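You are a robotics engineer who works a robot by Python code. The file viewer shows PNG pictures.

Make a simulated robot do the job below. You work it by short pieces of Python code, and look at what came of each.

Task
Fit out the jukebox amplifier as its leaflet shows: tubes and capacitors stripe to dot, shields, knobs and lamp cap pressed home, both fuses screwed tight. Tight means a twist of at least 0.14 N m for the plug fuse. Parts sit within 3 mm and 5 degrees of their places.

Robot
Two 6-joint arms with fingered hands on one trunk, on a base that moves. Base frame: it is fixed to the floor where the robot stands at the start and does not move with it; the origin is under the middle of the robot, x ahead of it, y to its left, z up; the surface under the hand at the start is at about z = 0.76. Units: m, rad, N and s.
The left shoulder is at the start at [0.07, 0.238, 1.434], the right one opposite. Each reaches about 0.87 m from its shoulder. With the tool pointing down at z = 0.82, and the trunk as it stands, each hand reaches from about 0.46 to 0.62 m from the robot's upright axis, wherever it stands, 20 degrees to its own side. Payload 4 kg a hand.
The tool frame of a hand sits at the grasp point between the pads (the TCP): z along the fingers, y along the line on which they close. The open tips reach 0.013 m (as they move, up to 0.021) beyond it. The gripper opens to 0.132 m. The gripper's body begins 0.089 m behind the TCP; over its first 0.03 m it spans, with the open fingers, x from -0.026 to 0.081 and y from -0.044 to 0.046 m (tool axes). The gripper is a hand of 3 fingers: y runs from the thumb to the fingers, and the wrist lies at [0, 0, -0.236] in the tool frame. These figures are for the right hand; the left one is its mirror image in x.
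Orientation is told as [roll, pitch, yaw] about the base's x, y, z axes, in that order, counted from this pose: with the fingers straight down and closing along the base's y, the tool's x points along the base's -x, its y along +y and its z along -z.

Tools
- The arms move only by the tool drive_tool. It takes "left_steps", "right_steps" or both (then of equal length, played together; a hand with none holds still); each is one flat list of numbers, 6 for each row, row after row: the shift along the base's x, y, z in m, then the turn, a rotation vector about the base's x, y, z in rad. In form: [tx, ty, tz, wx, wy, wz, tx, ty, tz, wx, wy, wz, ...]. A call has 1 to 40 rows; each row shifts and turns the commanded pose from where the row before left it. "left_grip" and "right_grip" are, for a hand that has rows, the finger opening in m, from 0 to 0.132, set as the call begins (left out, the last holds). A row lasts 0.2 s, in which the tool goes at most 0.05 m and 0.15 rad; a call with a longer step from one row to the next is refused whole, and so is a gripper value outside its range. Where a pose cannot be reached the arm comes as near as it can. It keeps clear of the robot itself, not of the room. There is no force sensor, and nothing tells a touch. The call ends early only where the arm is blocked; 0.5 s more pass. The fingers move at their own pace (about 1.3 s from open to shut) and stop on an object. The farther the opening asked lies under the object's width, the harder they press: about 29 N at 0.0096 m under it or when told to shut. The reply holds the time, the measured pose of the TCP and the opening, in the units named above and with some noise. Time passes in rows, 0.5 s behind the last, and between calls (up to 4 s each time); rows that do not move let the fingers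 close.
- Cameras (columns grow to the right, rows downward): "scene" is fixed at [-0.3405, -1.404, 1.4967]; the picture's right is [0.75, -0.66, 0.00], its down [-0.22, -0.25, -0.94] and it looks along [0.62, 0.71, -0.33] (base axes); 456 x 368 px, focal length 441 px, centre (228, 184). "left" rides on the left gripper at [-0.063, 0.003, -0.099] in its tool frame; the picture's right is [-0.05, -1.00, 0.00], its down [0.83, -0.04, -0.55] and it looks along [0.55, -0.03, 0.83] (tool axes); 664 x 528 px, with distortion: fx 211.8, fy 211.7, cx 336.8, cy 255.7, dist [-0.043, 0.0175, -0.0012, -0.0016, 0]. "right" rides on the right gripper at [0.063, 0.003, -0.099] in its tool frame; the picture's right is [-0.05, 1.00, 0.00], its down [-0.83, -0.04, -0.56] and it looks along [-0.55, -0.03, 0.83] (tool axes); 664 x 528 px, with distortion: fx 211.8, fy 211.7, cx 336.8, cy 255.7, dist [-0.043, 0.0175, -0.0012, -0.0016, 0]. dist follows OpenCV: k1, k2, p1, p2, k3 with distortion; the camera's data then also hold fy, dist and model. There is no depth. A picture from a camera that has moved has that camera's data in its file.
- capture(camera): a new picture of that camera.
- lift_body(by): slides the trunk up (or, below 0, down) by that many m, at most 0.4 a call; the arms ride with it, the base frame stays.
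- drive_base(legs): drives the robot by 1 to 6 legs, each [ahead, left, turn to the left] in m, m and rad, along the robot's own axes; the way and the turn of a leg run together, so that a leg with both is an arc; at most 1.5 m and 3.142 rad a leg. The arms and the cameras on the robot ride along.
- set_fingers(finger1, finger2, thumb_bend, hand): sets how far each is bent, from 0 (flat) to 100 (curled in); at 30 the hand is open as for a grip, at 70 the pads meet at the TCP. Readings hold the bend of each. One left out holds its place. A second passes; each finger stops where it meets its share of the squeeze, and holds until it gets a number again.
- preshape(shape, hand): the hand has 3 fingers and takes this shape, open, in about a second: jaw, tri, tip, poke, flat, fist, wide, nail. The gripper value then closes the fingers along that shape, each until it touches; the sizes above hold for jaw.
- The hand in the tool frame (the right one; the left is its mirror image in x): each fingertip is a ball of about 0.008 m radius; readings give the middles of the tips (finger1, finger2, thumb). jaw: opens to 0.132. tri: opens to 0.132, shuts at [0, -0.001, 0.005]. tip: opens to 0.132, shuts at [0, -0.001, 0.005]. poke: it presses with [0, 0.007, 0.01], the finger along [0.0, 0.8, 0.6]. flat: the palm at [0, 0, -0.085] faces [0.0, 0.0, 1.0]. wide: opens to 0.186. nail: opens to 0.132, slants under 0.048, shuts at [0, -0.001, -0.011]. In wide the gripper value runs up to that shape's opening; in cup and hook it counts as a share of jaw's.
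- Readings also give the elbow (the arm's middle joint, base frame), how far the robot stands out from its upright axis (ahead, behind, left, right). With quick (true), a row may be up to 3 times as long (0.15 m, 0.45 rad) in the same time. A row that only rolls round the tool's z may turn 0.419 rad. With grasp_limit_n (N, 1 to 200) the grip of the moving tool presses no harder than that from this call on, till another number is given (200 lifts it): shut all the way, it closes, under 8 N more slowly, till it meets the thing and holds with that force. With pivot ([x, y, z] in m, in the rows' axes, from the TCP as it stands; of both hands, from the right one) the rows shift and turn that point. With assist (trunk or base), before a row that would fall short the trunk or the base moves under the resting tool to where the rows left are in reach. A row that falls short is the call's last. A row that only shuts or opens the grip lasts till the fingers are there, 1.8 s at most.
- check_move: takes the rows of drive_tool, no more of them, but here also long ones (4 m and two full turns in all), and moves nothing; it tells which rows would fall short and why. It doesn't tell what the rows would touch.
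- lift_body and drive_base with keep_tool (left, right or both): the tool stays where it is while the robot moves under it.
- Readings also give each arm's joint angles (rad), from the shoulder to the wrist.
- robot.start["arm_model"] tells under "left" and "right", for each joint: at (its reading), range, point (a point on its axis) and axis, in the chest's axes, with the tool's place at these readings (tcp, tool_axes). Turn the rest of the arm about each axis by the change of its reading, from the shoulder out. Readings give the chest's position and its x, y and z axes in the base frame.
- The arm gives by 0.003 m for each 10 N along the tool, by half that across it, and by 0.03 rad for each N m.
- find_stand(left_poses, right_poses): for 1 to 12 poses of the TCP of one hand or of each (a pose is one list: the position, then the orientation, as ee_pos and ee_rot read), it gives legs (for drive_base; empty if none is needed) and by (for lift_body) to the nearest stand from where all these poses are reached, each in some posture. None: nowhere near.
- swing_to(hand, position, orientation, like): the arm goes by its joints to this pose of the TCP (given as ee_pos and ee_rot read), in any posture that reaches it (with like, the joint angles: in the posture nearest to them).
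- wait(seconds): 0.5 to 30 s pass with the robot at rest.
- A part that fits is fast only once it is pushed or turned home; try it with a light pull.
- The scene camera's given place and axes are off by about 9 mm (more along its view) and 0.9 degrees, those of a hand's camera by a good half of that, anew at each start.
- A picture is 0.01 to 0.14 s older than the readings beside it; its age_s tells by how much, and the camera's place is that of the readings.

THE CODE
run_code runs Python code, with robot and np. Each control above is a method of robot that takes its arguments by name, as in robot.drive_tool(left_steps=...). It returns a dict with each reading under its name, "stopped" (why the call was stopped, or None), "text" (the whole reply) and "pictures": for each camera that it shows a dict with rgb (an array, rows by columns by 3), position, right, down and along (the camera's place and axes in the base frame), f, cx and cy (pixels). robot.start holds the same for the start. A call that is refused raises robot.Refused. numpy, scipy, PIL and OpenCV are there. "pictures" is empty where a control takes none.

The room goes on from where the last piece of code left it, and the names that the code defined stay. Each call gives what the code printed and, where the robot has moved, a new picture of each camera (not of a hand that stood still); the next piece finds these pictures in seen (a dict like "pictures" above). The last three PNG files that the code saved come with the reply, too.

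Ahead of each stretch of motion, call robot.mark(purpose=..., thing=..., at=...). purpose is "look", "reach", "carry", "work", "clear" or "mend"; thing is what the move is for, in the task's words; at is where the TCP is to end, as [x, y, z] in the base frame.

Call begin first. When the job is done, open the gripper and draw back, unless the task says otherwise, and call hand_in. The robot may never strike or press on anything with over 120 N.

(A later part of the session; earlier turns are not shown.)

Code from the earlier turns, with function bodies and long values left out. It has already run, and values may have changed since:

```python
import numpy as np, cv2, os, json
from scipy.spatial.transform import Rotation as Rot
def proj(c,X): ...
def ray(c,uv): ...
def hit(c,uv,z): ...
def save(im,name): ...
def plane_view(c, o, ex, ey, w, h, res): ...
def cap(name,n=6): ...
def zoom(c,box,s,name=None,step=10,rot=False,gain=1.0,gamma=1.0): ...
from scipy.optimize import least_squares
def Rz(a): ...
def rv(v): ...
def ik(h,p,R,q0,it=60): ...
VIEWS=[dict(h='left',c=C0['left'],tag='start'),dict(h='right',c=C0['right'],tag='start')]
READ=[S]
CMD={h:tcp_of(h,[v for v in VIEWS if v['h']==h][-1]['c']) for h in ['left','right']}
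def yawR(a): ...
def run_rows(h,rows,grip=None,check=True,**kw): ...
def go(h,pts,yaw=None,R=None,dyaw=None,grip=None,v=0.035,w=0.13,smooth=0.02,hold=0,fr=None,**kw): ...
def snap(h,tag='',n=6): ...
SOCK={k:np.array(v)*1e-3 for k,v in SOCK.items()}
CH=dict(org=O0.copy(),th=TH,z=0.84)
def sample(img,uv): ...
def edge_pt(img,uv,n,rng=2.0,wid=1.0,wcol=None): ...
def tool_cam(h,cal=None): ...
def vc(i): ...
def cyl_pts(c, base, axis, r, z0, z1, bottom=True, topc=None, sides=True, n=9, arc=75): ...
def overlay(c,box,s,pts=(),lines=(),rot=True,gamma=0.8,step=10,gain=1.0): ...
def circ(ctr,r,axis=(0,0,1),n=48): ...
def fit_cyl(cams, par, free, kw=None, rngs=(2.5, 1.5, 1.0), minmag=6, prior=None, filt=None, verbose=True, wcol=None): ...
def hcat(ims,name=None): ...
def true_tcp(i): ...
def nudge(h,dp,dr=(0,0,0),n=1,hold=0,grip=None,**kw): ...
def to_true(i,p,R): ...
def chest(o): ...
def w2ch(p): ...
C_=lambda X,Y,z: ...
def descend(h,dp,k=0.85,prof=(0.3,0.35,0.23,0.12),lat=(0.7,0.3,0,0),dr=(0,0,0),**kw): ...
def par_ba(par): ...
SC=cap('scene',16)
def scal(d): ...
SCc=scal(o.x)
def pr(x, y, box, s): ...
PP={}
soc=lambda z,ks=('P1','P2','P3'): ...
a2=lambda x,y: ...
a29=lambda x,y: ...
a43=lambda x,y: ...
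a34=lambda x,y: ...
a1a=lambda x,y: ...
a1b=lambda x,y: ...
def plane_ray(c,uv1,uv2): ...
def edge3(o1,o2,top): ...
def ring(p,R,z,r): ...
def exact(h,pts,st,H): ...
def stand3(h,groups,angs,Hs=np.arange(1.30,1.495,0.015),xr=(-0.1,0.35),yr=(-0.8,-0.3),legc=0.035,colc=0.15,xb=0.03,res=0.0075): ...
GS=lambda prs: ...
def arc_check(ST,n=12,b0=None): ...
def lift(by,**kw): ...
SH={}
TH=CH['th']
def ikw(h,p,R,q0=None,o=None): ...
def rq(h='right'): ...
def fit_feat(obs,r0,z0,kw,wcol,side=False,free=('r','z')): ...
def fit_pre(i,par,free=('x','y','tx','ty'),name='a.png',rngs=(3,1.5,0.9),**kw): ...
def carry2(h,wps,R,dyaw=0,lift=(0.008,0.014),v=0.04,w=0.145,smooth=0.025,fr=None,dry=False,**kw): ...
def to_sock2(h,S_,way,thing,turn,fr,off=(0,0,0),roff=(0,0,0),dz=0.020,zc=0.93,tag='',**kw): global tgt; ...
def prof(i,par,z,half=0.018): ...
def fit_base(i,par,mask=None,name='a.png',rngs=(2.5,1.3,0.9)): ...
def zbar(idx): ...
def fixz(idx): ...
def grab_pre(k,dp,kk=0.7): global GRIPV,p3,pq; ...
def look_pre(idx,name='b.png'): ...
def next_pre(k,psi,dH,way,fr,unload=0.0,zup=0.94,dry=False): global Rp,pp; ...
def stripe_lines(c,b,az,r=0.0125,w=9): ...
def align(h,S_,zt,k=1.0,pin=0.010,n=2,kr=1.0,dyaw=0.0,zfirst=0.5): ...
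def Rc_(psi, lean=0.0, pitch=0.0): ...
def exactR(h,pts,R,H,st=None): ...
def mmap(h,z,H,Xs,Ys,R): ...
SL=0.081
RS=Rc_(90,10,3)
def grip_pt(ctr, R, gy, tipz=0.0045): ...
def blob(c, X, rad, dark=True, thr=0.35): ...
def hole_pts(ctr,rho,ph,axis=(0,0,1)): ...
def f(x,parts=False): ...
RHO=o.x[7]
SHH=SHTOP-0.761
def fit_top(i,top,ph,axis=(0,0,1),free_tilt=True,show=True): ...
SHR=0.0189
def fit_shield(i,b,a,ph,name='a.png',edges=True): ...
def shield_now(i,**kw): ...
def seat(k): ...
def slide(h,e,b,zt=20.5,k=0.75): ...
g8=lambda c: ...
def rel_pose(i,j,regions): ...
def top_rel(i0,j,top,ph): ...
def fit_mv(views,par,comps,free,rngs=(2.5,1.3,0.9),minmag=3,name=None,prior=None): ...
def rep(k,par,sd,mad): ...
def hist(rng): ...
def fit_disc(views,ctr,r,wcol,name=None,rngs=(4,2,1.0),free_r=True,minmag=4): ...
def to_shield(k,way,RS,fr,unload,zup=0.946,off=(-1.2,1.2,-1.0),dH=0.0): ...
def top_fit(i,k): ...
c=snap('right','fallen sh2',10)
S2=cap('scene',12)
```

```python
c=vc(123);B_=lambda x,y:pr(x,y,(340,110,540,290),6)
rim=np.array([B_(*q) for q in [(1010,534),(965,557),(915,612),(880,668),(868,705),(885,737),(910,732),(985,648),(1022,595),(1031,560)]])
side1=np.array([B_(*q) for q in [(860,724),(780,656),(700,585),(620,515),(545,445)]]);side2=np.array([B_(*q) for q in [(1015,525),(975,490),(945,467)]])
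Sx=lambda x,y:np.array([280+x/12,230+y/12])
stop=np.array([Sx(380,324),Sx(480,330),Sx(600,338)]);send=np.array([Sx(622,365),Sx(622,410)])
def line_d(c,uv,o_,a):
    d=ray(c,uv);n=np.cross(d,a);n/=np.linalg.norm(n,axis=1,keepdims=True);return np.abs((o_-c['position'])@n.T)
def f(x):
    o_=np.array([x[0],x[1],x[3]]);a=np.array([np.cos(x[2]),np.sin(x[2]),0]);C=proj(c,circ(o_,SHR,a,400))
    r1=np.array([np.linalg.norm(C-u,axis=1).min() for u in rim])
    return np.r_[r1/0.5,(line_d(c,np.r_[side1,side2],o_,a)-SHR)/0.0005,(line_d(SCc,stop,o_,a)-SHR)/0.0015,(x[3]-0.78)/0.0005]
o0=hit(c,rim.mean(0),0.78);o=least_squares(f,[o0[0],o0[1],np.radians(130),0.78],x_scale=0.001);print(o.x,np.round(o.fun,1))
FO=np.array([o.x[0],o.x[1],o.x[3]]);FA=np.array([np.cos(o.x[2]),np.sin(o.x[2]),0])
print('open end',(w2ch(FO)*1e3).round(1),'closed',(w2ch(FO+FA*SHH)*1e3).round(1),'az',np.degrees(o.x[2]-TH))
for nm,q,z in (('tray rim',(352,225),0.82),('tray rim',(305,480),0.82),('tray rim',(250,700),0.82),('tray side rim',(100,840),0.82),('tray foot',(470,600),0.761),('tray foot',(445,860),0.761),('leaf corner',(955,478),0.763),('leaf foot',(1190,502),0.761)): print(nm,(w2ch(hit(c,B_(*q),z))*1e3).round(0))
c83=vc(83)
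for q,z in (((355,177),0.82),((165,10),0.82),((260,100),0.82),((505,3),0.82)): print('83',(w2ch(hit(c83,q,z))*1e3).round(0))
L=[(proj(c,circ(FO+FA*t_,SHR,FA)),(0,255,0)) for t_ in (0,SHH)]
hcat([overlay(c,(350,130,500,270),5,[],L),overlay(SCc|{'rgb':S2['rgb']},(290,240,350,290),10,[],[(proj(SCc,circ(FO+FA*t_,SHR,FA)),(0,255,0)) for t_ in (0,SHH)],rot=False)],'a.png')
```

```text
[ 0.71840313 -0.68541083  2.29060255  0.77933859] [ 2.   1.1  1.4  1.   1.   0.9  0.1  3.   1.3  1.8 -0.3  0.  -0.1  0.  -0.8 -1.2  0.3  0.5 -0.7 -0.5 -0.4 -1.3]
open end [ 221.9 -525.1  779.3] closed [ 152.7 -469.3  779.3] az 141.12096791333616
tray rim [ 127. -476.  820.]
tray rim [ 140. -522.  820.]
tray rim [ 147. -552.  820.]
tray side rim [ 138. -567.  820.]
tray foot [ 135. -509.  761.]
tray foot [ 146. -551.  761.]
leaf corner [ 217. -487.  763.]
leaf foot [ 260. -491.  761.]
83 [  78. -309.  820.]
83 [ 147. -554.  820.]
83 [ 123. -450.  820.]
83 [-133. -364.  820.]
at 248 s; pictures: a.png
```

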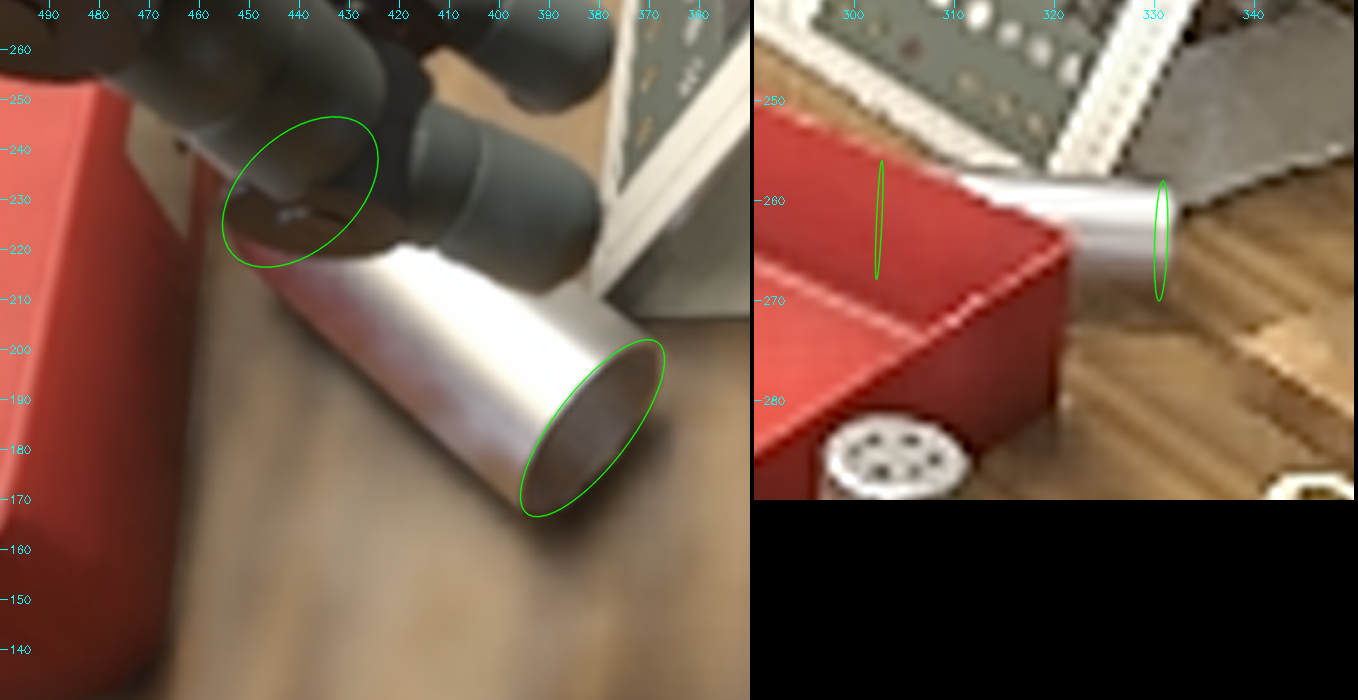

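```python
tc=tool_cam('right')
ims=[]
for i in (123,110):
    c=dict(tc,rgb=VIEWS[i]['c']['rgb']);L=[]
    for x,ys,col in ((0.0,-1,(0,255,255)),(0.012,1,(0,255,0))):
        for z in np.arange(-0.09,0.011,0.02): L.append((proj(c,np.array([[x,ys*y,z] for y in np.linspace(0.02,0.08,13)])),col))
        for y in np.arange(0.02,0.081,0.01): L.append((proj(c,np.array([[x,ys*y,z] for z in np.linspace(-0.09,0.01,21)])),col))
    im=overlay(c,(110,190,570,520),3,[],L,gamma=0.5,step=20);save(im,'ab'[len(ims)]+'.png');ims.append(im)
```

```text
at 248 s; pictures: a.png, b.png
```

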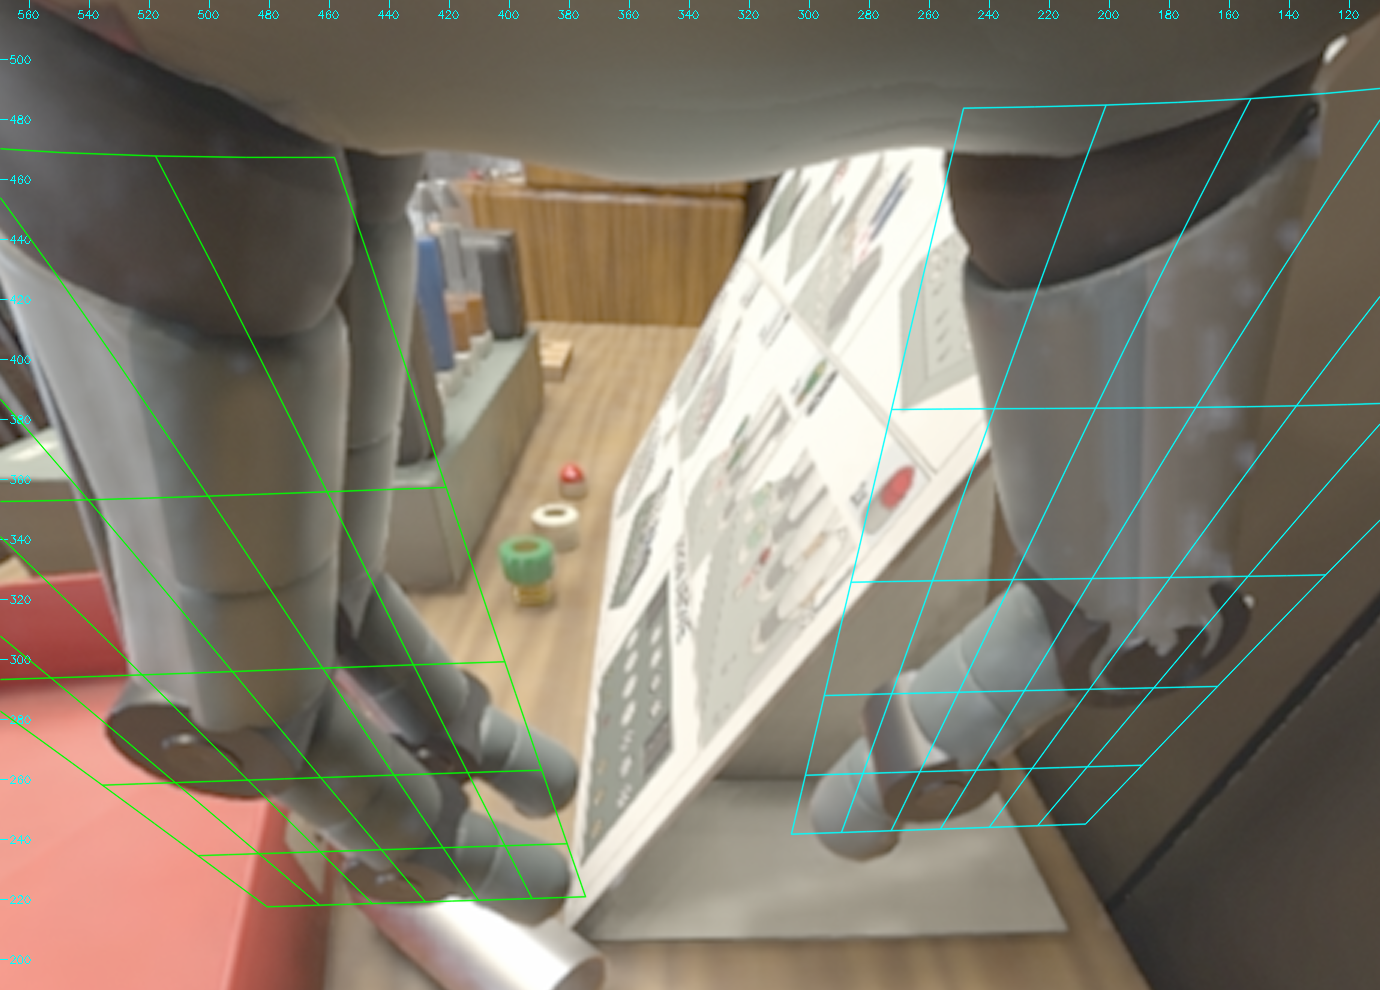

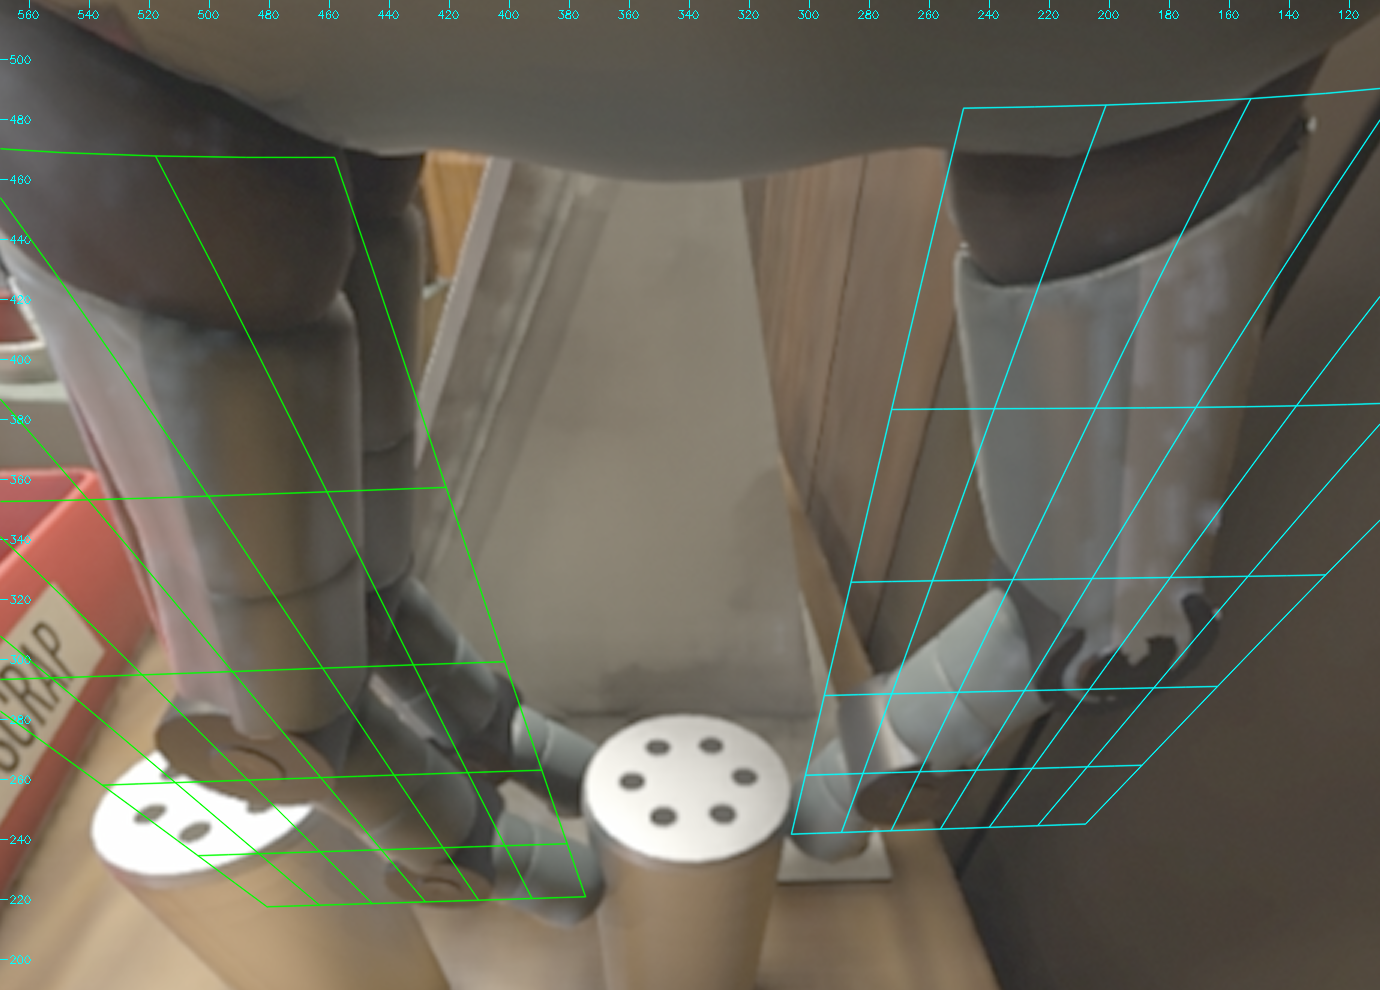

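```python
def onx(q,x):
    d=ray(tc,pr(*q,(110,190,570,520),3));return ((tc['position']+d*(x-tc['position'][0])/d[0])*1e3).round(1)
print('open  f1',onx((203,752),0.024),onx((385,880),0.022),'thumb',onx((1165,665),0.013),onx((940,795),0.011))
print('shut  f1',onx((243,757),0.024),onx((437,883),0.022),'thumb',onx((1130,668),0.013),onx((898,798),0.011))
```

```text
open  f1 [ 24.   47.7 -50.9] [ 22.   43.4 -18.7] thumb [ 13.  -54.5 -47.9] [ 11.  -37.9 -19.1]
shut  f1 [ 24.   44.4 -49.9] [ 22.   36.5 -17.2] thumb [ 13.  -50.6 -47.5] [ 11.  -31.6 -18.6]
at 248 s; pictures: none, as the robot has not moved
```

```python
from scipy.spatial import cKDTree
def seg(a,b,ra,rb,n=6): t=np.linspace(0,1,n)[:,None];return np.c_[np.array(a)*(1-t)+np.array(b)*t,ra*(1-t)+rb*t]
def hand_spheres(yt,h='right'):
    S_=[];lab=[]
    for x,sg,nm in ((12,1,'f1'),(-12,1,'f2'),(0,-1,'th')):
        P_=[(x,sg*yt,4.5),(x,sg*(yt+10.5),-18.5),(x,sg*(35.5+0.52*yt),-49),(x,sg*33,-88)];r_=[8,10,12,13]
        for j in range(3): s_=seg(P_[j],P_[j+1],r_[j],r_[j+1]);S_.append(s_);lab+=[nm+str(j)]*len(s_)
    for nm,s_ in (('palm',seg((0,-16,-112),(0,16,-112),29,29,4)),('neck',seg((0,0,-135),(0,0,-200),32,32)),('wrist',np.array([[0,0,-236,44.]])),('cam',seg((40,0,-116),(76,0,-116),8,8)),('cam',seg((68,-6,-104),(68,6,-104),15,15,2)),('cam',seg((75,-6,-120),(75,6,-120),15,15,2)),('box',seg((-33,-8,-120),(-33,8,-120),14,14,3))):
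        S_.append(s_);lab+=[nm]*len(s_)
    S_=np.concatenate(S_)*1e-3
    if h=='left': S_[:,0]*=-1
    return S_,np.array(lab)
def quad(o,e1,e2,res=2.0):
    o,e1,e2=[np.array(v,float) for v in (o,e1,e2)];u=np.linspace(0,1,int(np.linalg.norm(e1)/res)+2);v=np.linspace(0,1,int(np.linalg.norm(e2)/res)+2)
    return (o+u[:,None,None]*e1+v[None,:,None]*e2).reshape(-1,3)
def box(x0,x1,y0,y1,z0,z1,res=2.0):
    dx,dy,dz=x1-x0,y1-y0,z1-z0
    return np.concatenate([quad((x0,y0,z1),(dx,0,0),(0,dy,0),res),quad((x0,y0,z0),(dx,0,0),(0,0,dz),res),quad((x0,y1,z0),(dx,0,0),(0,0,dz),res),quad((x0,y0,z0),(0,dy,0),(0,0,dz),res),quad((x1,y0,z0),(0,dy,0),(0,0,dz),res)])
def rev(X,Y,prof,res=2.0):
    out=[]
    for (r0,z0),(r1,z1) in zip(prof[:-1],prof[1:]):
        for t in np.linspace(0,1,int(np.hypot(r1-r0,z1-z0)/res)+2):
            r_=r0+(r1-r0)*t;a=np.linspace(0,2*np.pi,int(2*np.pi*r_/res)+3);out.append(np.c_[X+r_*np.cos(a),Y+r_*np.sin(a),np.full(len(a),z0+(z1-z0)*t)])
    return np.concatenate(out)
OBS={}
def add_obs(k,P_): P_=np.asarray(P_)*1e-3;W=P_@Rz(TH).T+[CH['org'][0],CH['org'][1],0];OBS[k]=cKDTree(W)
tr=np.array([[149,-561],[78,-309],[-140,-368],[-73,-621]],float)
add_obs('tray',np.concatenate([quad((*tr[i],761),(*(tr[(i+1)%4]-tr[i]),0),(0,0,60)) for i in range(4)]))
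add_obs('leaflet',np.r_[quad((216,-494,762),(0,422,0),(152,0,267)),quad((218,-492,764),(0,420,0),(160,0,0),3)])
add_obs('chassis',box(-136,122,-237,222,761,831,2.5))
add_obs('trR',box(48,120,-225,-156,831,916));add_obs('trL',box(46,120,125,205,831,916))
add_obs('rack',box(197,365,-648,-584,761,781))
sk=lambda k:SOCK[k]*1e3
for k in ('O1','O2','O3','O4'): add_obs(k,np.r_[rev(*sk(k),[(17,847),(17,875),(22.5,900),(22.5,920),(20,937),(17,947),(10,961),(0,966)]),box(sk(k)[0]-18,sk(k)[0]+18,sk(k)[1]-18,sk(k)[1]+18,831,847)])
for k in ('R1','R2'): add_obs(k,rev(*sk(k),[(17.5,831),(17.5,935),(10,948),(0,952)]))
for k in ('F1','F2'): add_obs(k,rev(*sk(k),[(17.5,831),(17.5,924),(0,924)]))
add_obs('P1',rev(*sk('P1'),[(19,831),(19,921.5),(0,921.5)]))
for k in ('P2','P3'): add_obs(k,rev(*sk(k),[(17,831),(17,847),(13,847),(13,902),(7,913),(0,916)]))
for k,Y in (('V',-68),('B',-133),('T',-198)): add_obs(k,rev(-89,Y,[(7,831),(7,835),(3,835),(3,852),(0,852)]))
for k in ('knob1','knob2','knob3','fuse1','fuse2','sh1','lamp'):
    q=w2ch(PP[k])*1e3;r_={'k':15,'f':17,'s':19,'l':10}[k[0]];add_obs(k,rev(q[0],q[1],[(r_,761),(r_,q[2]+(6 if k=='lamp' else 0)),(0,q[2]+(6 if k=='lamp' else 0))]))
def clr(p,R,yt,h='right',skip=(),top=3,extra=None):
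    S_,lab=hand_spheres(yt,h)
    if extra is not None: S_=np.r_[S_,extra];lab=np.r_[lab,['load']*len(extra)]
    W=S_[:,:3]@R.T+p;out=[]
    d=W[:,2]-S_[:,3]-0.761;d[lab=='load']=1;i=d.argmin();out.append((d[i],'table',lab[i]))
    for k,T in OBS.items():
        if k in skip: continue
        d=T.query(W,distance_upper_bound=0.12)[0]-S_[:,3];i=d.argmin();out.append((d[i],k,lab[i]))
    out.sort();return [(round(float(d*1e3),1),k,str(l)) for d,k,l in out[:top]]
azf=np.degrees(np.arctan2(FA[1],FA[0])-TH)
def fallen_pose(s,beta,roll,up=0.0):
    R=yawR(TH+np.radians(azf-180));R=rv(np.cross([0,0,1.],FA)*np.radians(beta))@R;R=rv(FA*np.radians(roll))@R
    ctr=FO+FA*s*1e-3+[0,0,0.0007];return ctr-R@[0,0,0.0045+up*1e-3],R
for s in (30,40,50):
    for beta in (0,10,20,30):
        for roll in (0,8,15):
            p,R=fallen_pose(s,beta,roll,1);print(s,beta,roll,(Rz(-TH)@-R[:,2]).round(2),clr(p,R,32))
```

```text
30 0 0 [0. 0. 1.] [(-7.4, 'leaflet', 'f20'), (11.1, 'tray', 'th1'), (12.0, 'table', 'f10')]
30 0 8 [0.09 0.11 0.99] [(-9.2, 'leaflet', 'f20'), (7.6, 'table', 'f10'), (18.1, 'tray', 'th1')]
30 0 15 [0.16 0.2  0.97] [(-11.4, 'leaflet', 'f21'), (3.7, 'table', 'f10'), (23.3, 'tray', 'th1')]
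30 10 0 [-0.14  0.11  0.98] [(-7.2, 'leaflet', 'f20'), (6.3, 'tray', 'th1'), (9.9, 'table', 'f10')]
30 10 8 [-0.05  0.22  0.98] [(-7.8, 'leaflet', 'f20'), (5.5, 'table', 'f10'), (13.7, 'tray', 'th1')]
30 10 15 [0.02 0.31 0.95] [(-9.1, 'leaflet', 'f20'), (1.7, 'table', 'f10'), (19.5, 'tray', 'th1')]
30 20 0 [-0.27  0.21  0.94] [(-6.1, 'leaflet', 'f20'), (1.1, 'tray', 'th1'), (7.9, 'table', 'f10')]
30 20 8 [-0.18  0.32  0.93] [(-7.3, 'leaflet', 'f20'), (3.5, 'table', 'f10'), (9.0, 'tray', 'th1')]
30 20 15 [-0.11  0.4   0.91] [(-7.9, 'leaflet', 'f20'), (-0.3, 'table', 'f10'), (15.1, 'tray', 'th1')]
30 30 0 [-0.39  0.31  0.87] [(-4.5, 'tray', 'th1'), (-4.5, 'leaflet', 'f20'), (5.9, 'table', 'f10')]
30 30 8 [-0.31  0.41  0.86] [(-6.4, 'leaflet', 'f20'), (1.5, 'table', 'f10'), (3.1, 'tray', 'th1')]
30 30 15 [-0.25  0.49  0.84] [(-7.4, 'leaflet', 'f20'), (-2.2, 'table', 'f10'), (4.9, 'tray', 'cam')]
40 0 0 [0. 0. 1.] [(-2.1, 'leaflet', 'f20'), (5.8, 'tray', 'th1'), (12.0, 'table', 'f10')]
40 0 8 [0.09 0.11 0.99] [(-4.1, 'leaflet', 'f20'), (7.6, 'table', 'f10'), (12.5, 'tray', 'th1')]
40 0 15 [0.16 0.2  0.97] [(-6.7, 'leaflet', 'f20'), (3.7, 'table', 'f10'), (17.6, 'tray', 'th1')]
40 10 0 [-0.14  0.11  0.98] [(-0.8, 'leaflet', 'f20'), (1.2, 'tray', 'th1'), (9.9, 'table', 'f10')]
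40 10 8 [-0.05  0.22  0.98] [(-3.1, 'leaflet', 'f20'), (5.5, 'table', 'f10'), (8.2, 'tray', 'th1')]
40 10 15 [0.02 0.31 0.95] [(-4.7, 'leaflet', 'f20'), (1.7, 'table', 'f10'), (13.8, 'tray', 'th1')]
40 20 0 [-0.27  0.21  0.94] [(-4.0, 'tray', 'th1'), (0.6, 'leaflet', 'f20'), (7.9, 'table', 'f10')]
40 20 8 [-0.18  0.32  0.93] [(-1.8, 'leaflet', 'f20'), (3.5, 'table', 'f10'), (3.5, 'tray', 'th1')]
40 20 15 [-0.11  0.4   0.91] [(-3.7, 'leaflet', 'f20'), (-0.3, 'table', 'f10'), (9.7, 'tray', 'th1')]
40 30 0 [-0.39  0.31  0.87] [(-9.7, 'tray', 'th1'), (2.3, 'leaflet', 'f20'), (5.9, 'table', 'f10')]
40 30 8 [-0.31  0.41  0.86] [(-1.4, 'tray', 'th1'), (-0.3, 'leaflet', 'f20'), (1.5, 'table', 'f10')]
40 30 15 [-0.25  0.49  0.84] [(-2.3, 'leaflet', 'f20'), (-2.2, 'table', 'f10'), (3.3, 'tray', 'cam')]
50 0 0 [0. 0. 1.] [(0.4, 'tray', 'th1'), (4.7, 'leaflet', 'f20'), (12.0, 'table', 'f10')]
50 0 8 [0.09 0.11 0.99] [(2.6, 'leaflet', 'f20'), (6.8, 'tray', 'th1'), (7.6, 'table', 'f10')]
50 0 15 [0.16 0.2  0.97] [(-0.1, 'leaflet', 'f20'), (3.7, 'table', 'f10'), (11.8, 'tray', 'th1')]
50 10 0 [-0.14  0.11  0.98] [(-3.9, 'tray', 'th1'), (5.9, 'leaflet', 'f20'), (9.9, 'table', 'f10')]
50 10 8 [-0.05  0.22  0.98] [(3.0, 'tray', 'th1'), (3.6, 'leaflet', 'f20'), (5.5, 'table', 'f10')]
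50 10 15 [0.02 0.31 0.95] [(1.7, 'table', 'f10'), (2.0, 'leaflet', 'f20'), (8.2, 'tray', 'th1')]
50 20 0 [-0.27  0.21  0.94] [(-8.0, 'tray', 'th1'), (7.4, 'leaflet', 'f20'), (7.9, 'table', 'f10')]
50 20 8 [-0.18  0.32  0.93] [(-1.7, 'tray', 'th1'), (3.5, 'table', 'f10'), (4.9, 'leaflet', 'f20')]
50 20 15 [-0.11  0.4   0.91] [(-0.3, 'table', 'f10'), (3.1, 'leaflet', 'f20'), (4.1, 'tray', 'th1')]
50 30 0 [-0.39  0.31  0.87] [(-10.0, 'tray', 'th1'), (5.9, 'table', 'f10'), (9.0, 'leaflet', 'f20')]
50 30 8 [-0.31  0.41  0.86] [(-6.9, 'tray', 'th1'), (1.5, 'table', 'f10'), (6.4, 'leaflet', 'f20')]
50 30 15 [-0.25  0.49  0.84] [(-2.2, 'table', 'f10'), (-0.4, 'tray', 'th1'), (4.4, 'leaflet', 'f20')]
at 248 s; pictures: none, as the robot has not moved
```

```python
def fallen_pose(s,beta,roll,up=0.0,dl=0.0):
    R=yawR(TH+np.radians(azf-180));R=rv(np.cross([0,0,1.],FA)*np.radians(beta))@R;R=rv(FA*np.radians(roll))@R;R=Rz(np.radians(dl))@R
    ctr=FO+FA*s*1e-3+[0,0,0.0007];return ctr-R@[0,0,0.0045+up*1e-3],R
res=[]
for s in (42,46,50,54):
    for beta in (10,15,20,25):
        for roll in (0,4,8,12):
            for dl in (0,4,8):
                p,R=fallen_pose(s,beta,roll,1,dl);c_=clr(p,R,30.5+12*np.sin(np.radians(dl))*0.5);res.append((c_[0][0],s,beta,roll,dl,c_))
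for bt in (10,15,20,25):
    for dl in (0,4,8): print(max(r for r in res if r[2]==bt and r[4]==dl))
def final_R(phi,tilt): 
    a=TH+np.radians(phi);return rv(np.array([np.sin(a),-np.cos(a),0])*np.radians(tilt))@yawR(a-np.pi)
for phi in (45,55,65,75):
    R=final_R(phi,75);p=seat('P3')+[0,0,0.05]-R@[0,0,0.0055];q0=np.array([0.2,0.3,0,1.5,0.8,-0.6,0.5])
    print(phi,(Rz(-TH)@R[:,2]).round(2),R[:,0].round(2),clr(p,R,32,skip=('P3',)),[ (lambda r:(r[0].round(2),round(r[1],4)))(ikw('right',p+[0,0,dz],R,q0)) for dz in (0,0.095)])
```

```text
(3.7, 50, 10, 8, 0, [(3.7, 'tray', 'th1'), (4.6, 'leaflet', 'f20'), (5.7, 'table', 'f10')])
(4.7, 50, 10, 8, 4, [(4.7, 'tray', 'th1'), (5.4, 'leaflet', 'f20'), (5.6, 'table', 'f10')])
(5.6, 50, 10, 8, 8, [(5.6, 'table', 'f10'), (5.9, 'tray', 'th1'), (6.4, 'leaflet', 'f20')])
(2.6, 50, 15, 12, 0, [(2.6, 'table', 'f10'), (4.2, 'leaflet', 'f20'), (4.8, 'tray', 'th1')])
(3.3, 46, 15, 8, 4, [(3.3, 'leaflet', 'f20'), (4.3, 'tray', 'th1'), (4.6, 'table', 'f10')])
(4.3, 46, 15, 8, 8, [(4.3, 'leaflet', 'f20'), (4.6, 'table', 'f10'), (5.3, 'tray', 'th1')])
(1.6, 50, 20, 12, 0, [(1.6, 'table', 'f10'), (2.7, 'tray', 'th1'), (4.8, 'leaflet', 'f20')])
(1.7, 46, 20, 8, 4, [(1.7, 'tray', 'th1'), (3.6, 'table', 'f10'), (4.0, 'leaflet', 'f20')])
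(2.6, 46, 20, 8, 8, [(2.6, 'tray', 'th1'), (3.5, 'table', 'f10'), (5.0, 'leaflet', 'f20')])
(0.7, 42, 25, 8, 0, [(0.7, 'tray', 'th1'), (1.2, 'leaflet', 'f20'), (2.7, 'table', 'f10')])
(1.2, 42, 25, 8, 4, [(1.2, 'tray', 'th1'), (2.1, 'leaflet', 'f20'), (2.6, 'table', 'f10')])
(2.0, 42, 25, 8, 8, [(2.0, 'tray', 'th1'), (2.6, 'table', 'f10'), (3.1, 'leaflet', 'f20')])
45 [ 0.68  0.68 -0.26] [0.21 0.15 0.97] [(19.6, 'trR', 'f10'), (21.3, 'P2', 'th0'), (30.8, 'chassis', 'f20')] [(array([-0.19, -0.2 ,  0.  ,  1.47, -1.84, -0.22,  3.  ]), np.float64(0.0812)), (array([-0.26, -0.29,  0.  ,  1.83, -0.77, -0.29,  2.09]), np.float64(0.0))]
55 [ 0.55  0.79 -0.26] [0.18 0.18 0.97] [(16.3, 'trR', 'f10'), (26.8, 'P2', 'th0'), (30.8, 'chassis', 'f20')] [(array([-0.2 , -0.1 ,  0.  ,  1.5 ,  1.19,  0.04,  0.29]), np.float64(0.0)), (array([-0.27, -0.14,  0.  ,  1.86, -0.12, -0.28,  1.56]), np.float64(0.0))]
65 [ 0.41  0.88 -0.26] [0.15 0.21 0.97] [(13.0, 'trR', 'f10'), (30.8, 'chassis', 'f20'), (32.4, 'P2', 'th0')] [(array([-0.2 ,  0.01,  0.  ,  1.5 ,  1.61, -0.13, -0.06]), np.float64(0.0)), (array([-0.26,  0.02,  0.  ,  1.86,  0.43, -0.32,  1.14]), np.float64(0.0))]
75 [ 0.25  0.93 -0.26] [0.11 0.23 0.97] [(8.0, 'trR', 'f10'), (30.8, 'chassis', 'f20'), (37.8, 'P2', 'th0')] [(array([-0.17,  0.12,  0.  ,  1.47,  1.68, -0.31, -0.08]), np.float64(0.0)), (array([-0.24,  0.17,  0.  ,  1.83,  0.91, -0.39,  0.79]), np.float64(0.0))]
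at 248 s; pictures: none, as the robot has not moved
```

```python
def ikH(h,p,R,q0,H):
    o=READ[-1];cp,Rc=chest(o);cp=cp.copy();cp[2]=H;return ik(h,Rc.T@(np.array(p)-cp),Rc.T@R,q0)
def sim_rows(h,rows,yt,H=None,p0=None,R0_=None,q0=None,skip=(),extra=None,every=1,show=True):
    p,R=(CMD[h] if p0 is None else (p0,R0_));q=np.array(READ[-1][h+'_joint angles']) if q0 is None else q0;H=READ[-1]['chest position'][2] if H is None else H;worst=(1e9,)
    for n,r_ in enumerate(rows):
        p=p+r_[:3];R=rv(r_[3:])@R;qn,e_=ikH(h,p,R,q,H);c_=clr(p,R,yt,h,skip,2,extra);worst=min(worst,c_[0]+(n,))
        if show and (n%every==0 or n==len(rows)-1): print(n,(w2ch(p)*1e3).round(0),qn[[0,1,3,4,5,6]].round(2),'dq %.2f'%abs(qn-q).max(),'e %.4f'%e_ if e_>1e-3 else '',c_)
        q=qn
    print('worst',worst);return p,R,q
def path_rows(p0,R0_,wps,v=0.04,w=0.14,smooth=0.015):
    # wps: list of (position, orientation); turns are taken leg by leg the short way, corners rounded
    P_=[np.array(p0)];Rs=[R0_]
    for p,R in wps: P_.append(np.array(p,float));Rs.append(Rs[-1] if R is None else R)
    d=np.array([max(np.linalg.norm(P_[i+1]-P_[i])/v,np.linalg.norm(Rot.from_matrix(Rs[i+1]@Rs[i].T).as_rotvec())/w)+1e-9 for i in range(len(wps))]);T=np.r_[0,np.cumsum(d)]
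    Q=[Rot.from_matrix(R).as_quat() for R in Rs]
    for i in range(1,len(Q)):
        if Q[i]@Q[i-1]<0: Q[i]=-Q[i]
    tt=np.linspace(0,T[-1],2001);from scipy.spatial.transform import Slerp
    qq=Slerp(T,Rot.from_quat(Q))(tt).as_quat()
    for i in range(1,len(qq)):
        if qq[i]@qq[i-1]<0: qq[i]=-qq[i]
    X=np.c_[np.stack([np.interp(tt,T,np.array(P_)[:,k]) for k in range(3)],1),qq];k=int(min(600,smooth/v/tt[1]))
    if k>1 and len(wps)>1:
        ext=np.r_[2*X[0]-X[k:0:-1],X,2*X[-1]-X[-2:-k-2:-1]];ker=np.hanning(2*k+1);ker/=ker.sum();X=np.stack([np.convolve(ext[:,j],ker,'valid') for j in range(7)],1)
    n=int(np.ceil(T[-1]+1.0));wt=np.ones(n);wt[0]=0.55;wt[-1]=0.45;s_=np.r_[0,np.cumsum(wt)]/wt.sum()*T[-1]
    Xs=np.stack([np.interp(s_,tt,X[:,j]) for j in range(7)],1);Rr=Rot.from_quat(Xs[:,3:])
    rows=np.c_[np.diff(Xs[:,:3],axis=0),(Rr[1:]*Rr[:-1].inv()).as_rotvec()]
    L=np.linalg.norm(rows[-1,:3])
    if L>0.007: f=0.003/L;rows=np.r_[rows[:-1],[rows[-1]*(1-f)],[rows[-1]*f]]
    return rows
pG,RG=fallen_pose(48,14,8,1,4)
for d in (0.01,0.02,0.03,0.04): print(d,clr(pG+[0,0,d],RG,31),clr(pG-d*RG[:,2],RG,31))
hvG=pG+[0,0,0.04]
rows=path_rows(*CMD['right'],[(C_(190,-510,0.885),rv(Rot.from_matrix(RG@CMD['right'][1].T).as_rotvec()*0.8)@CMD['right'][1]),(hvG+[0,0,0.02],RG),(hvG,RG)])
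p_,R_,q_=sim_rows('right',rows,31,every=2)
for H in (1.28,1.31,1.34,1.376):
    print(H,ikH('right',pG,RG,q_,H)[0].round(2),[ikH('right',seat('P3')+[0,0,0.048+dz],final_R(72,76),[-0.2,0.1,0,1.7,0.6,-0.5,0.8],H)[0].round(2) for dz in (0,0.095)])
```

```text
0.01 [(7.3, 'tray', 'th1'), (9.4, 'leaflet', 'f20'), (14.8, 'table', 'f10')] [(6.7, 'tray', 'th1'), (10.3, 'leaflet', 'f20'), (14.4, 'table', 'f10')]
0.02 [(10.6, 'tray', 'th0'), (14.4, 'leaflet', 'f20'), (24.8, 'table', 'f10')] [(9.4, 'tray', 'th0'), (16.1, 'leaflet', 'f20'), (24.0, 'table', 'f10')]
0.03 [(15.0, 'tray', 'th0'), (19.3, 'leaflet', 'f20'), (34.8, 'table', 'f10')] [(13.2, 'tray', 'th0'), (21.9, 'leaflet', 'f20'), (33.6, 'table', 'f10')]
0.04 [(19.3, 'tray', 'th0'), (24.3, 'leaflet', 'f20'), (44.8, 'table', 'f10')] [(16.9, 'tray', 'th0'), (27.7, 'leaflet', 'f20'), (43.2, 'table', 'f10')]
0 [ 255. -536.  885.] [-0.01  0.98  1.22  1.09 -1.21 -2.39] dq 0.08  [(35.9, 'leaflet', 'th0'), (86.5, 'tray', 'f10')]
2 [ 244. -532.  885.] [-0.08  0.98  1.34  1.01 -1.18 -1.98] dq 0.20  [(41.1, 'leaflet', 'th0'), (79.8, 'tray', 'f10')]
4 [ 233. -527.  885.] [-0.11  0.96  1.43  0.89 -1.21 -1.6 ] dq 0.19  [(48.4, 'leaflet', 'th0'), (75.2, 'tray', 'f10')]
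6 [ 222. -523.  885.] [-0.1   0.92  1.49  0.77 -1.29 -1.26] dq 0.17  [(52.2, 'leaflet', 'f20'), (72.3, 'tray', 'f10')]
8 [ 211. -518.  885.] [-0.06  0.85  1.53  0.65 -1.39 -0.96] dq 0.15  [(53.6, 'leaflet', 'f20'), (70.6, 'tray', 'f10')]
10 [ 200. -514.  885.] [-0.02  0.78  1.53  0.55 -1.5  -0.69] dq 0.13  [(55.1, 'leaflet', 'f20'), (69.7, 'tray', 'f10')]
12 [ 190. -509.  883.] [ 0.04  0.71  1.51  0.46 -1.6  -0.44] dq 0.12  [(55.9, 'leaflet', 'f20'), (65.7, 'tray', 'th0')]
14 [ 186. -499.  857.] [ 0.14  0.6   1.37  0.33 -1.63 -0.23] dq 0.10  [(40.3, 'tray', 'th0'), (40.8, 'leaflet', 'f20')]
16 [ 184. -494.  828.] [ 0.19  0.54  1.23  0.27 -1.58 -0.14] dq 0.05  [(20.6, 'tray', 'th0'), (25.8, 'leaflet', 'f20')]
17 [ 184. -494.  825.] [ 0.2   0.53  1.22  0.26 -1.57 -0.14] dq 0.01  [(19.3, 'tray', 'th0'), (24.3, 'leaflet', 'f20')]
worst (19.3, 'tray', 'th0', 17)
1.28 [ 0.17  0.61  0.    1.4   0.35 -1.72 -0.1 ] [array([-0.23,  0.12,  0.  ,  1.81,  0.85, -0.34,  0.81]), array([-0.21,  0.17,  0.  ,  2.09,  0.48, -0.57,  1.26])]
1.31 [ 0.18  0.57  0.    1.31  0.3  -1.64 -0.12] [array([-0.22,  0.1 ,  0.  ,  1.7 ,  1.07, -0.29,  0.56]), array([-0.23,  0.15,  0.  ,  2.01,  0.56, -0.49,  1.16])]
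1.34 [ 0.2   0.53  0.    1.21  0.26 -1.56 -0.15] [array([-0.2 ,  0.09,  0.  ,  1.59,  1.38, -0.26,  0.23]), array([-0.23,  0.13,  0.  ,  1.92,  0.66, -0.42,  1.02])]
1.376 [ 0.24  0.48  0.    1.06  0.21 -1.44 -0.17] [array([-0.16,  0.08,  0.  ,  1.43,  1.81, -0.27, -0.22]), array([-0.23,  0.12,  0.  ,  1.81,  0.85, -0.34,  0.8 ])]
at 248 s; pictures: none, as the robot has not moved
```

```python
robot.mark(purpose='mend',thing='shield',at=[float(x) for x in pG])
rows=path_rows(*CMD['right'],[(C_(190,-510,0.880),rv(Rot.from_matrix(RG@CMD['right'][1].T).as_rotvec()*0.8)@CMD['right'][1]),(hvG+[0.002,0,0.022],RG),(hvG+[0.002,0,0.004],RG)])
run_rows('right',rows)
c=snap('right','hover fallen',10);c=vc(-1)
L=[(proj(c,circ(FO+FA*t_,SHR,FA)),(0,255,0)) for t_ in (0,SHH)]
hcat([overlay(c,(240,100,440,300),5,[],L)],'a.png')
```

```text
t=252.0 stopped=None w=0.0455 cmd [ 0.6883 -0.6479  0.8293] [-0.1438 -0.2419 -0.7465]
   view 124 cam-cmd mm [ 0.3  0.4 -1.4] mrad [-0.3 -1.4 -2.4] | read-cmd mm [-0.9  0.5 -0.3]
at 252 s; pictures: scene, right, a.png
```

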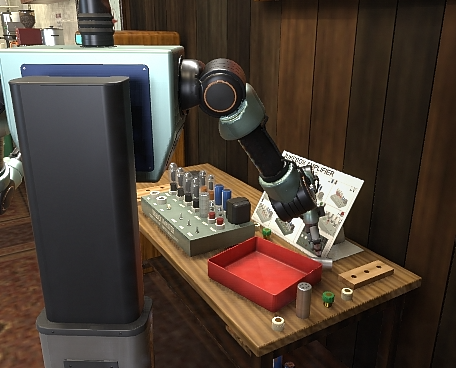

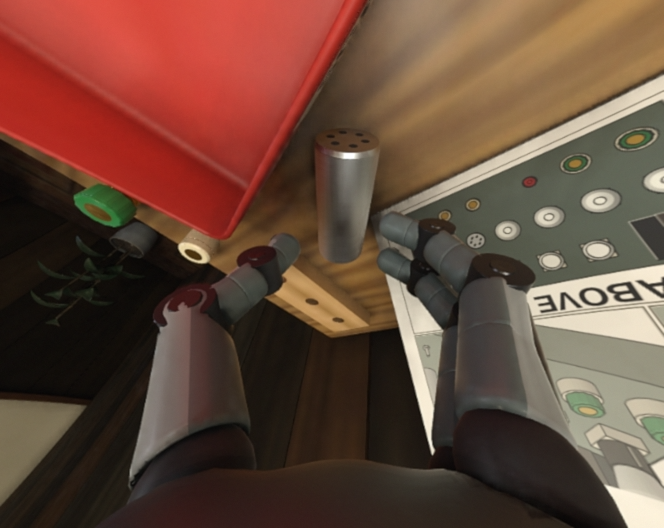

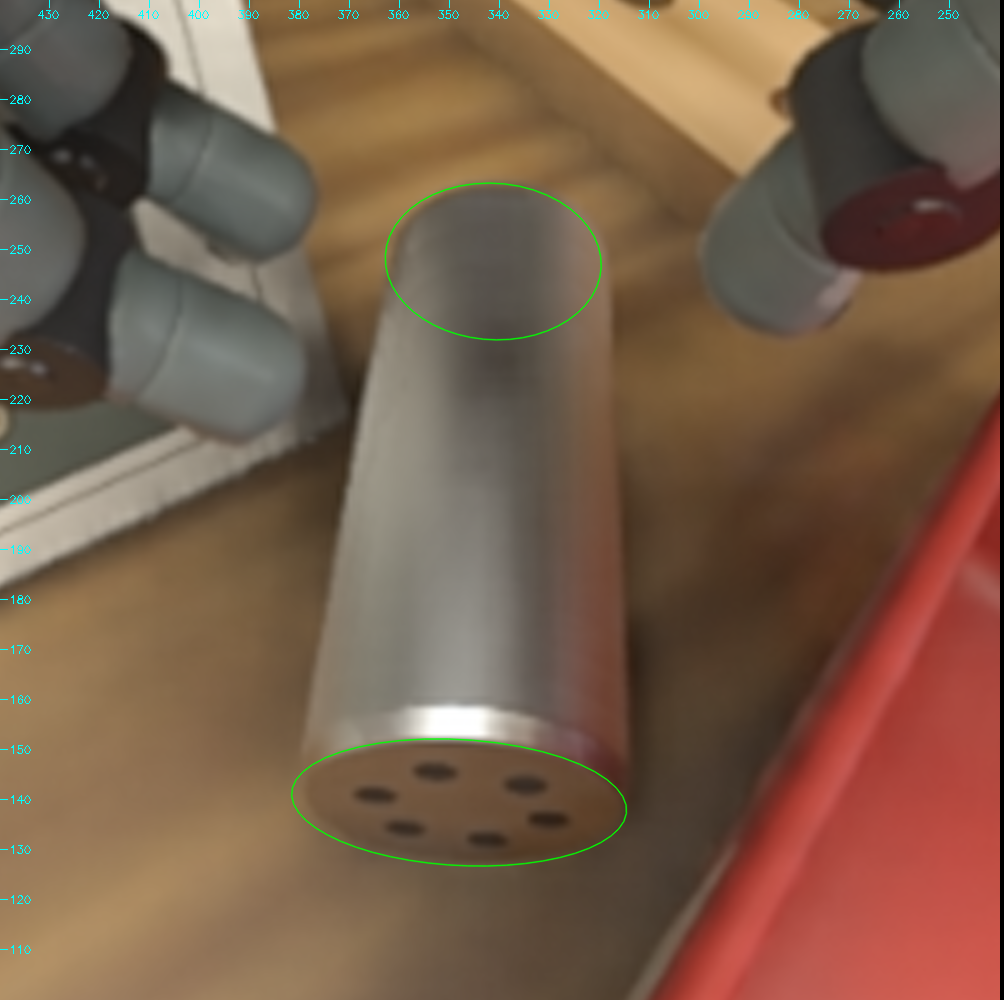

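```python
def blobp(c,X,rad,ex,ey,thr=0.35):
    X=np.array(X,float)
    for it in range(3):
        h=rad*1.9;res=rad/14
        pa=plane_view(c,X-h*ex-h*ey,ex,ey,2*h+res/2,2*h+res/2,res).mean(-1)
        yy,xx=np.mgrid[:pa.shape[0],:pa.shape[1]]*res-h;rr=np.hypot(xx,yy);ring=(rr>rad*1.5)&(rr<h)
        cf=np.linalg.lstsq(np.c_[np.ones(ring.sum()),xx[ring],yy[ring]],pa[ring],rcond=None)[0];bg=cf[0]+cf[1]*xx+cf[2]*yy
        d=1-pa/bg;w=np.clip(d-thr*d[rr<h].max(),0,None)*(rr<h)
        if not w.sum()>0: return None
        X=X+ex*(w*xx).sum()/w.sum()+ey*(w*yy).sum()/w.sum()
    if d[rr<rad*0.5].mean()<0.2 or pa[ring].std()/pa[ring].mean()>0.25: return None
    return proj(c,X)
def frame_z(a):
    a=np.array(a,float)/np.linalg.norm(a);ex=np.cross([0.13,0.99,0.05] if abs(a[2])>0.7 else [0,0,1.],a);ex/=np.linalg.norm(ex);return np.c_[ex,np.cross(a,ex),a]
def fit_shield3(i,b,a,zc=None,name='a.png',side=(0.004,0.08),mask=None,bottom=True,rngs=(3,1.3)):
    c=vc(i);F=frame_z(a);top=np.array(b)+F[:,2]*SHH;t6=np.arange(6)*np.pi/3
    hp=lambda top,F:top+RHO*(np.outer(np.cos(t6),F[:,0])+np.outer(np.sin(t6),F[:,1]))
    best=(1e9,)
    for ph in np.radians(np.arange(0,60,4.)):
        Fp=F@Rz(ph)
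        for dx in np.arange(-3,3.1,0.75)*1e-3:
            for dy in np.arange(-3,3.1,0.75)*1e-3:
                tp=top+F@[dx,dy,0];v=sample(c['rgb'],proj(c,hp(tp,Fp))).mean()/sample(c['rgb'],proj(c,hp(tp,Fp@Rz(np.pi/6)))).mean()
                if v<best[0]: best=(v,tp,Fp)
    _,top,F=best;x=np.zeros(6);G_=lambda x:(top+x[:3],rv(x[3:])@F)
    for rng in rngs:
        tp,Fx=G_(x);uv=[blobp(c,q,0.0024,Fx[:,0],Fx[:,1]) for q in hp(tp,Fx)];ok=np.array([u is not None for u in uv]);U=np.array([u for u in uv if u is not None]).reshape(-1,2)
        def cp(x):
            tp,Fx=G_(x);ax=Fx[:,2];bb=tp-ax*SHH;A1=cyl_pts(c,bb,ax,SHR,*side,bottom=False,sides=True,topc=None)
            if not bottom: return A1
            A2=cyl_pts(c,bb,ax,SHR,0,0.01,arc=65,sides=False,topc=None);return [np.concatenate(z) for z in zip(A1,A2)]
        uv,nn,G=cp(x);es=[edge_pt(c['rgb'],u,n_,rng,0.7,None) for u,n_ in zip(uv,nn)];oke=np.array([e[2] and e[1]>3.5 for e in es]);ep=np.array([e[0] for e in es])
        if mask: oke&=mask(uv)
        def f(x):
            tp,Fx=G_(x);r=[((proj(c,hp(tp,Fx))[ok]-U)/0.06).ravel(),((ep-cp(x)[0])*nn).sum(1)[oke]/0.3,x/np.r_[[0.005]*3,[0.05]*3]]
            if zc is not None: r.append([(tp[2]-zc)/0.0008,Fx[2,2]/0.003])
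            return np.concatenate(r)
        o=least_squares(f,x,loss='cauchy',x_scale=0.001);x=o.x
    tp,Fx=G_(x);ax=Fx[:,2];bb=tp-ax*SHH;r1=((ep-cp(x)[0])*nn).sum(1);sd=np.sqrt(np.diag(np.linalg.pinv(o.jac.T@o.jac)))
    print('   top',tp.round(5),'axis',(ax*1e3).round(1),'holes',ok.sum(),'rms %.3f'%np.sqrt(((proj(c,hp(tp,Fx))[ok]-U)**2).mean()),{str(g_):(round(float(np.median(r1[oke&(G==g_)])),2),int((oke&(G==g_)).sum())) for g_ in np.unique(G[oke])},'sd',(sd*1e3).round(1))
    if name:
        L=[(proj(c,circ(bb+ax*t_,SHR,ax)),(0,255,0)) for t_ in (0,SHH)];al=np.concatenate([l[0] for l in L]);lo=al.min(0)-25;hi=al.max(0)+25
        hcat([overlay(c,(lo[0],lo[1],hi[0],hi[1]),min(7,950/(hi-lo).max()),[(ep[oke],(255,0,255)),(U,(0,255,255))],L,gamma=0.7)],name)
    return bb,ax
fixz([-1]);FO2,FA2=fit_shield3(-1,FO,FA,zc=0.780)
print((w2ch(FO2)*1e3).round(1),(w2ch(FO2+FA2*SHH)*1e3).round(1),np.degrees(np.arctan2(FA2[1],FA2[0])-TH))
c=vc(-1)
for nm,q,z in (('leaf corner',(370.7,217.5),0.763),('leaf edge',(440,183),0.763),('tray outer rim',(250,203),0.82),('tray outer rim',(300,120),0.82),('tray outer rim',(362,10),0.82),('tray corner',(229,238),0.82)): print(nm,(w2ch(hit(c,q,z))*1e3).round(0))
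```

```text
top [ 0.65942 -0.61872  0.78068] axis [-652.8  757.5    7.6] holes 6 rms 0.047 {'L': (0.1, 9), 'R': (0.19, 9), 'b': (-0.11, 19)} sd [0.  0.1 0.2 2.1 2.3 1.1]
[ 221.1 -525.9  780. ] [ 152.4 -469.5  780.7] 140.63416558978557
leaf corner [ 219. -494.  763.]
leaf edge [ 218. -437.  763.]
tray outer rim [ 140. -520.  820.]
tray outer rim [ 128. -470.  820.]
tray outer rim [ 119. -436.  820.]
tray corner [ 149. -555.  820.]
at 252 s; pictures: a.png
```

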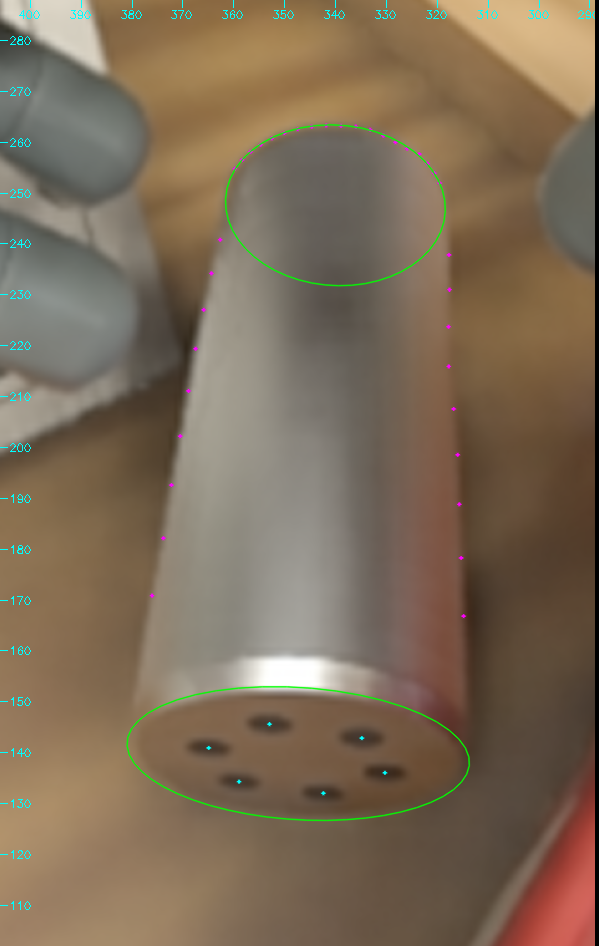

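```python
FO=FO2.copy();FO[2]=0.7793;FA=np.r_[FA2[:2],0]/np.linalg.norm(FA2[:2])
pG,_=fallen_pose(47,14,8,0.5,4)
dp,dr=to_true(-1,pG,RG);print(dp*1e3,dr*1e3,clr(pG,RG,30.5))
descend('right',dp,k=0.85,prof=(0.27,0.3,0.22,0.14,0.07),lat=(0.6,0.4,0,0,0))
snap('right','pre fallen',10);fixz([-1])
bb,ax=fit_shield3(-1,FO,FA,zc=0.780)
p,R=true_tcp(-1);t=R.T@(bb-p);a_=R.T@ax;print('axis in tool at x=0:',((t-a_*t[0]/a_[0])*1e3).round(1),'s',-t[0]/a_[0]*1e3,a_.round(3),clr(p,R,30.5))
```

```text
[ -2.26079708  -1.73800644 -43.67679122] [0.29176744 1.35827252 2.35296541] [(3.7, 'tray', 'th1'), (4.3, 'leaflet', 'f20'), (4.4, 'table', 'f10')]
t=253.3 stopped=None w=0.0455 cmd [ 0.6864 -0.6493  0.7856] [-0.1438 -0.2419 -0.7465]
   view 125 cam-cmd mm [-1.   1.2 -0.4] mrad [ 1.1 -2.4 -2.3] | read-cmd mm [-1.3  0.9 -0.9]
   top [ 0.65865 -0.61861  0.78052] axis [-652.3  758.     5.8] holes 6 rms 0.079 {'L': (0.01, 7), 'R': (0.09, 8), 'b': (0.01, 18)} sd [0.1 0.1 0.1 2.1 2.3 0.9]
axis in tool at x=0: [ 0.  -0.5  4.9] s 47.80968945820842 [ 0.963  0.075 -0.258] [(2.8, 'tray', 'th1'), (4.6, 'table', 'f10'), (5.3, 'leaflet', 'f20')]
at 253 s; pictures: scene, right, a.png
```

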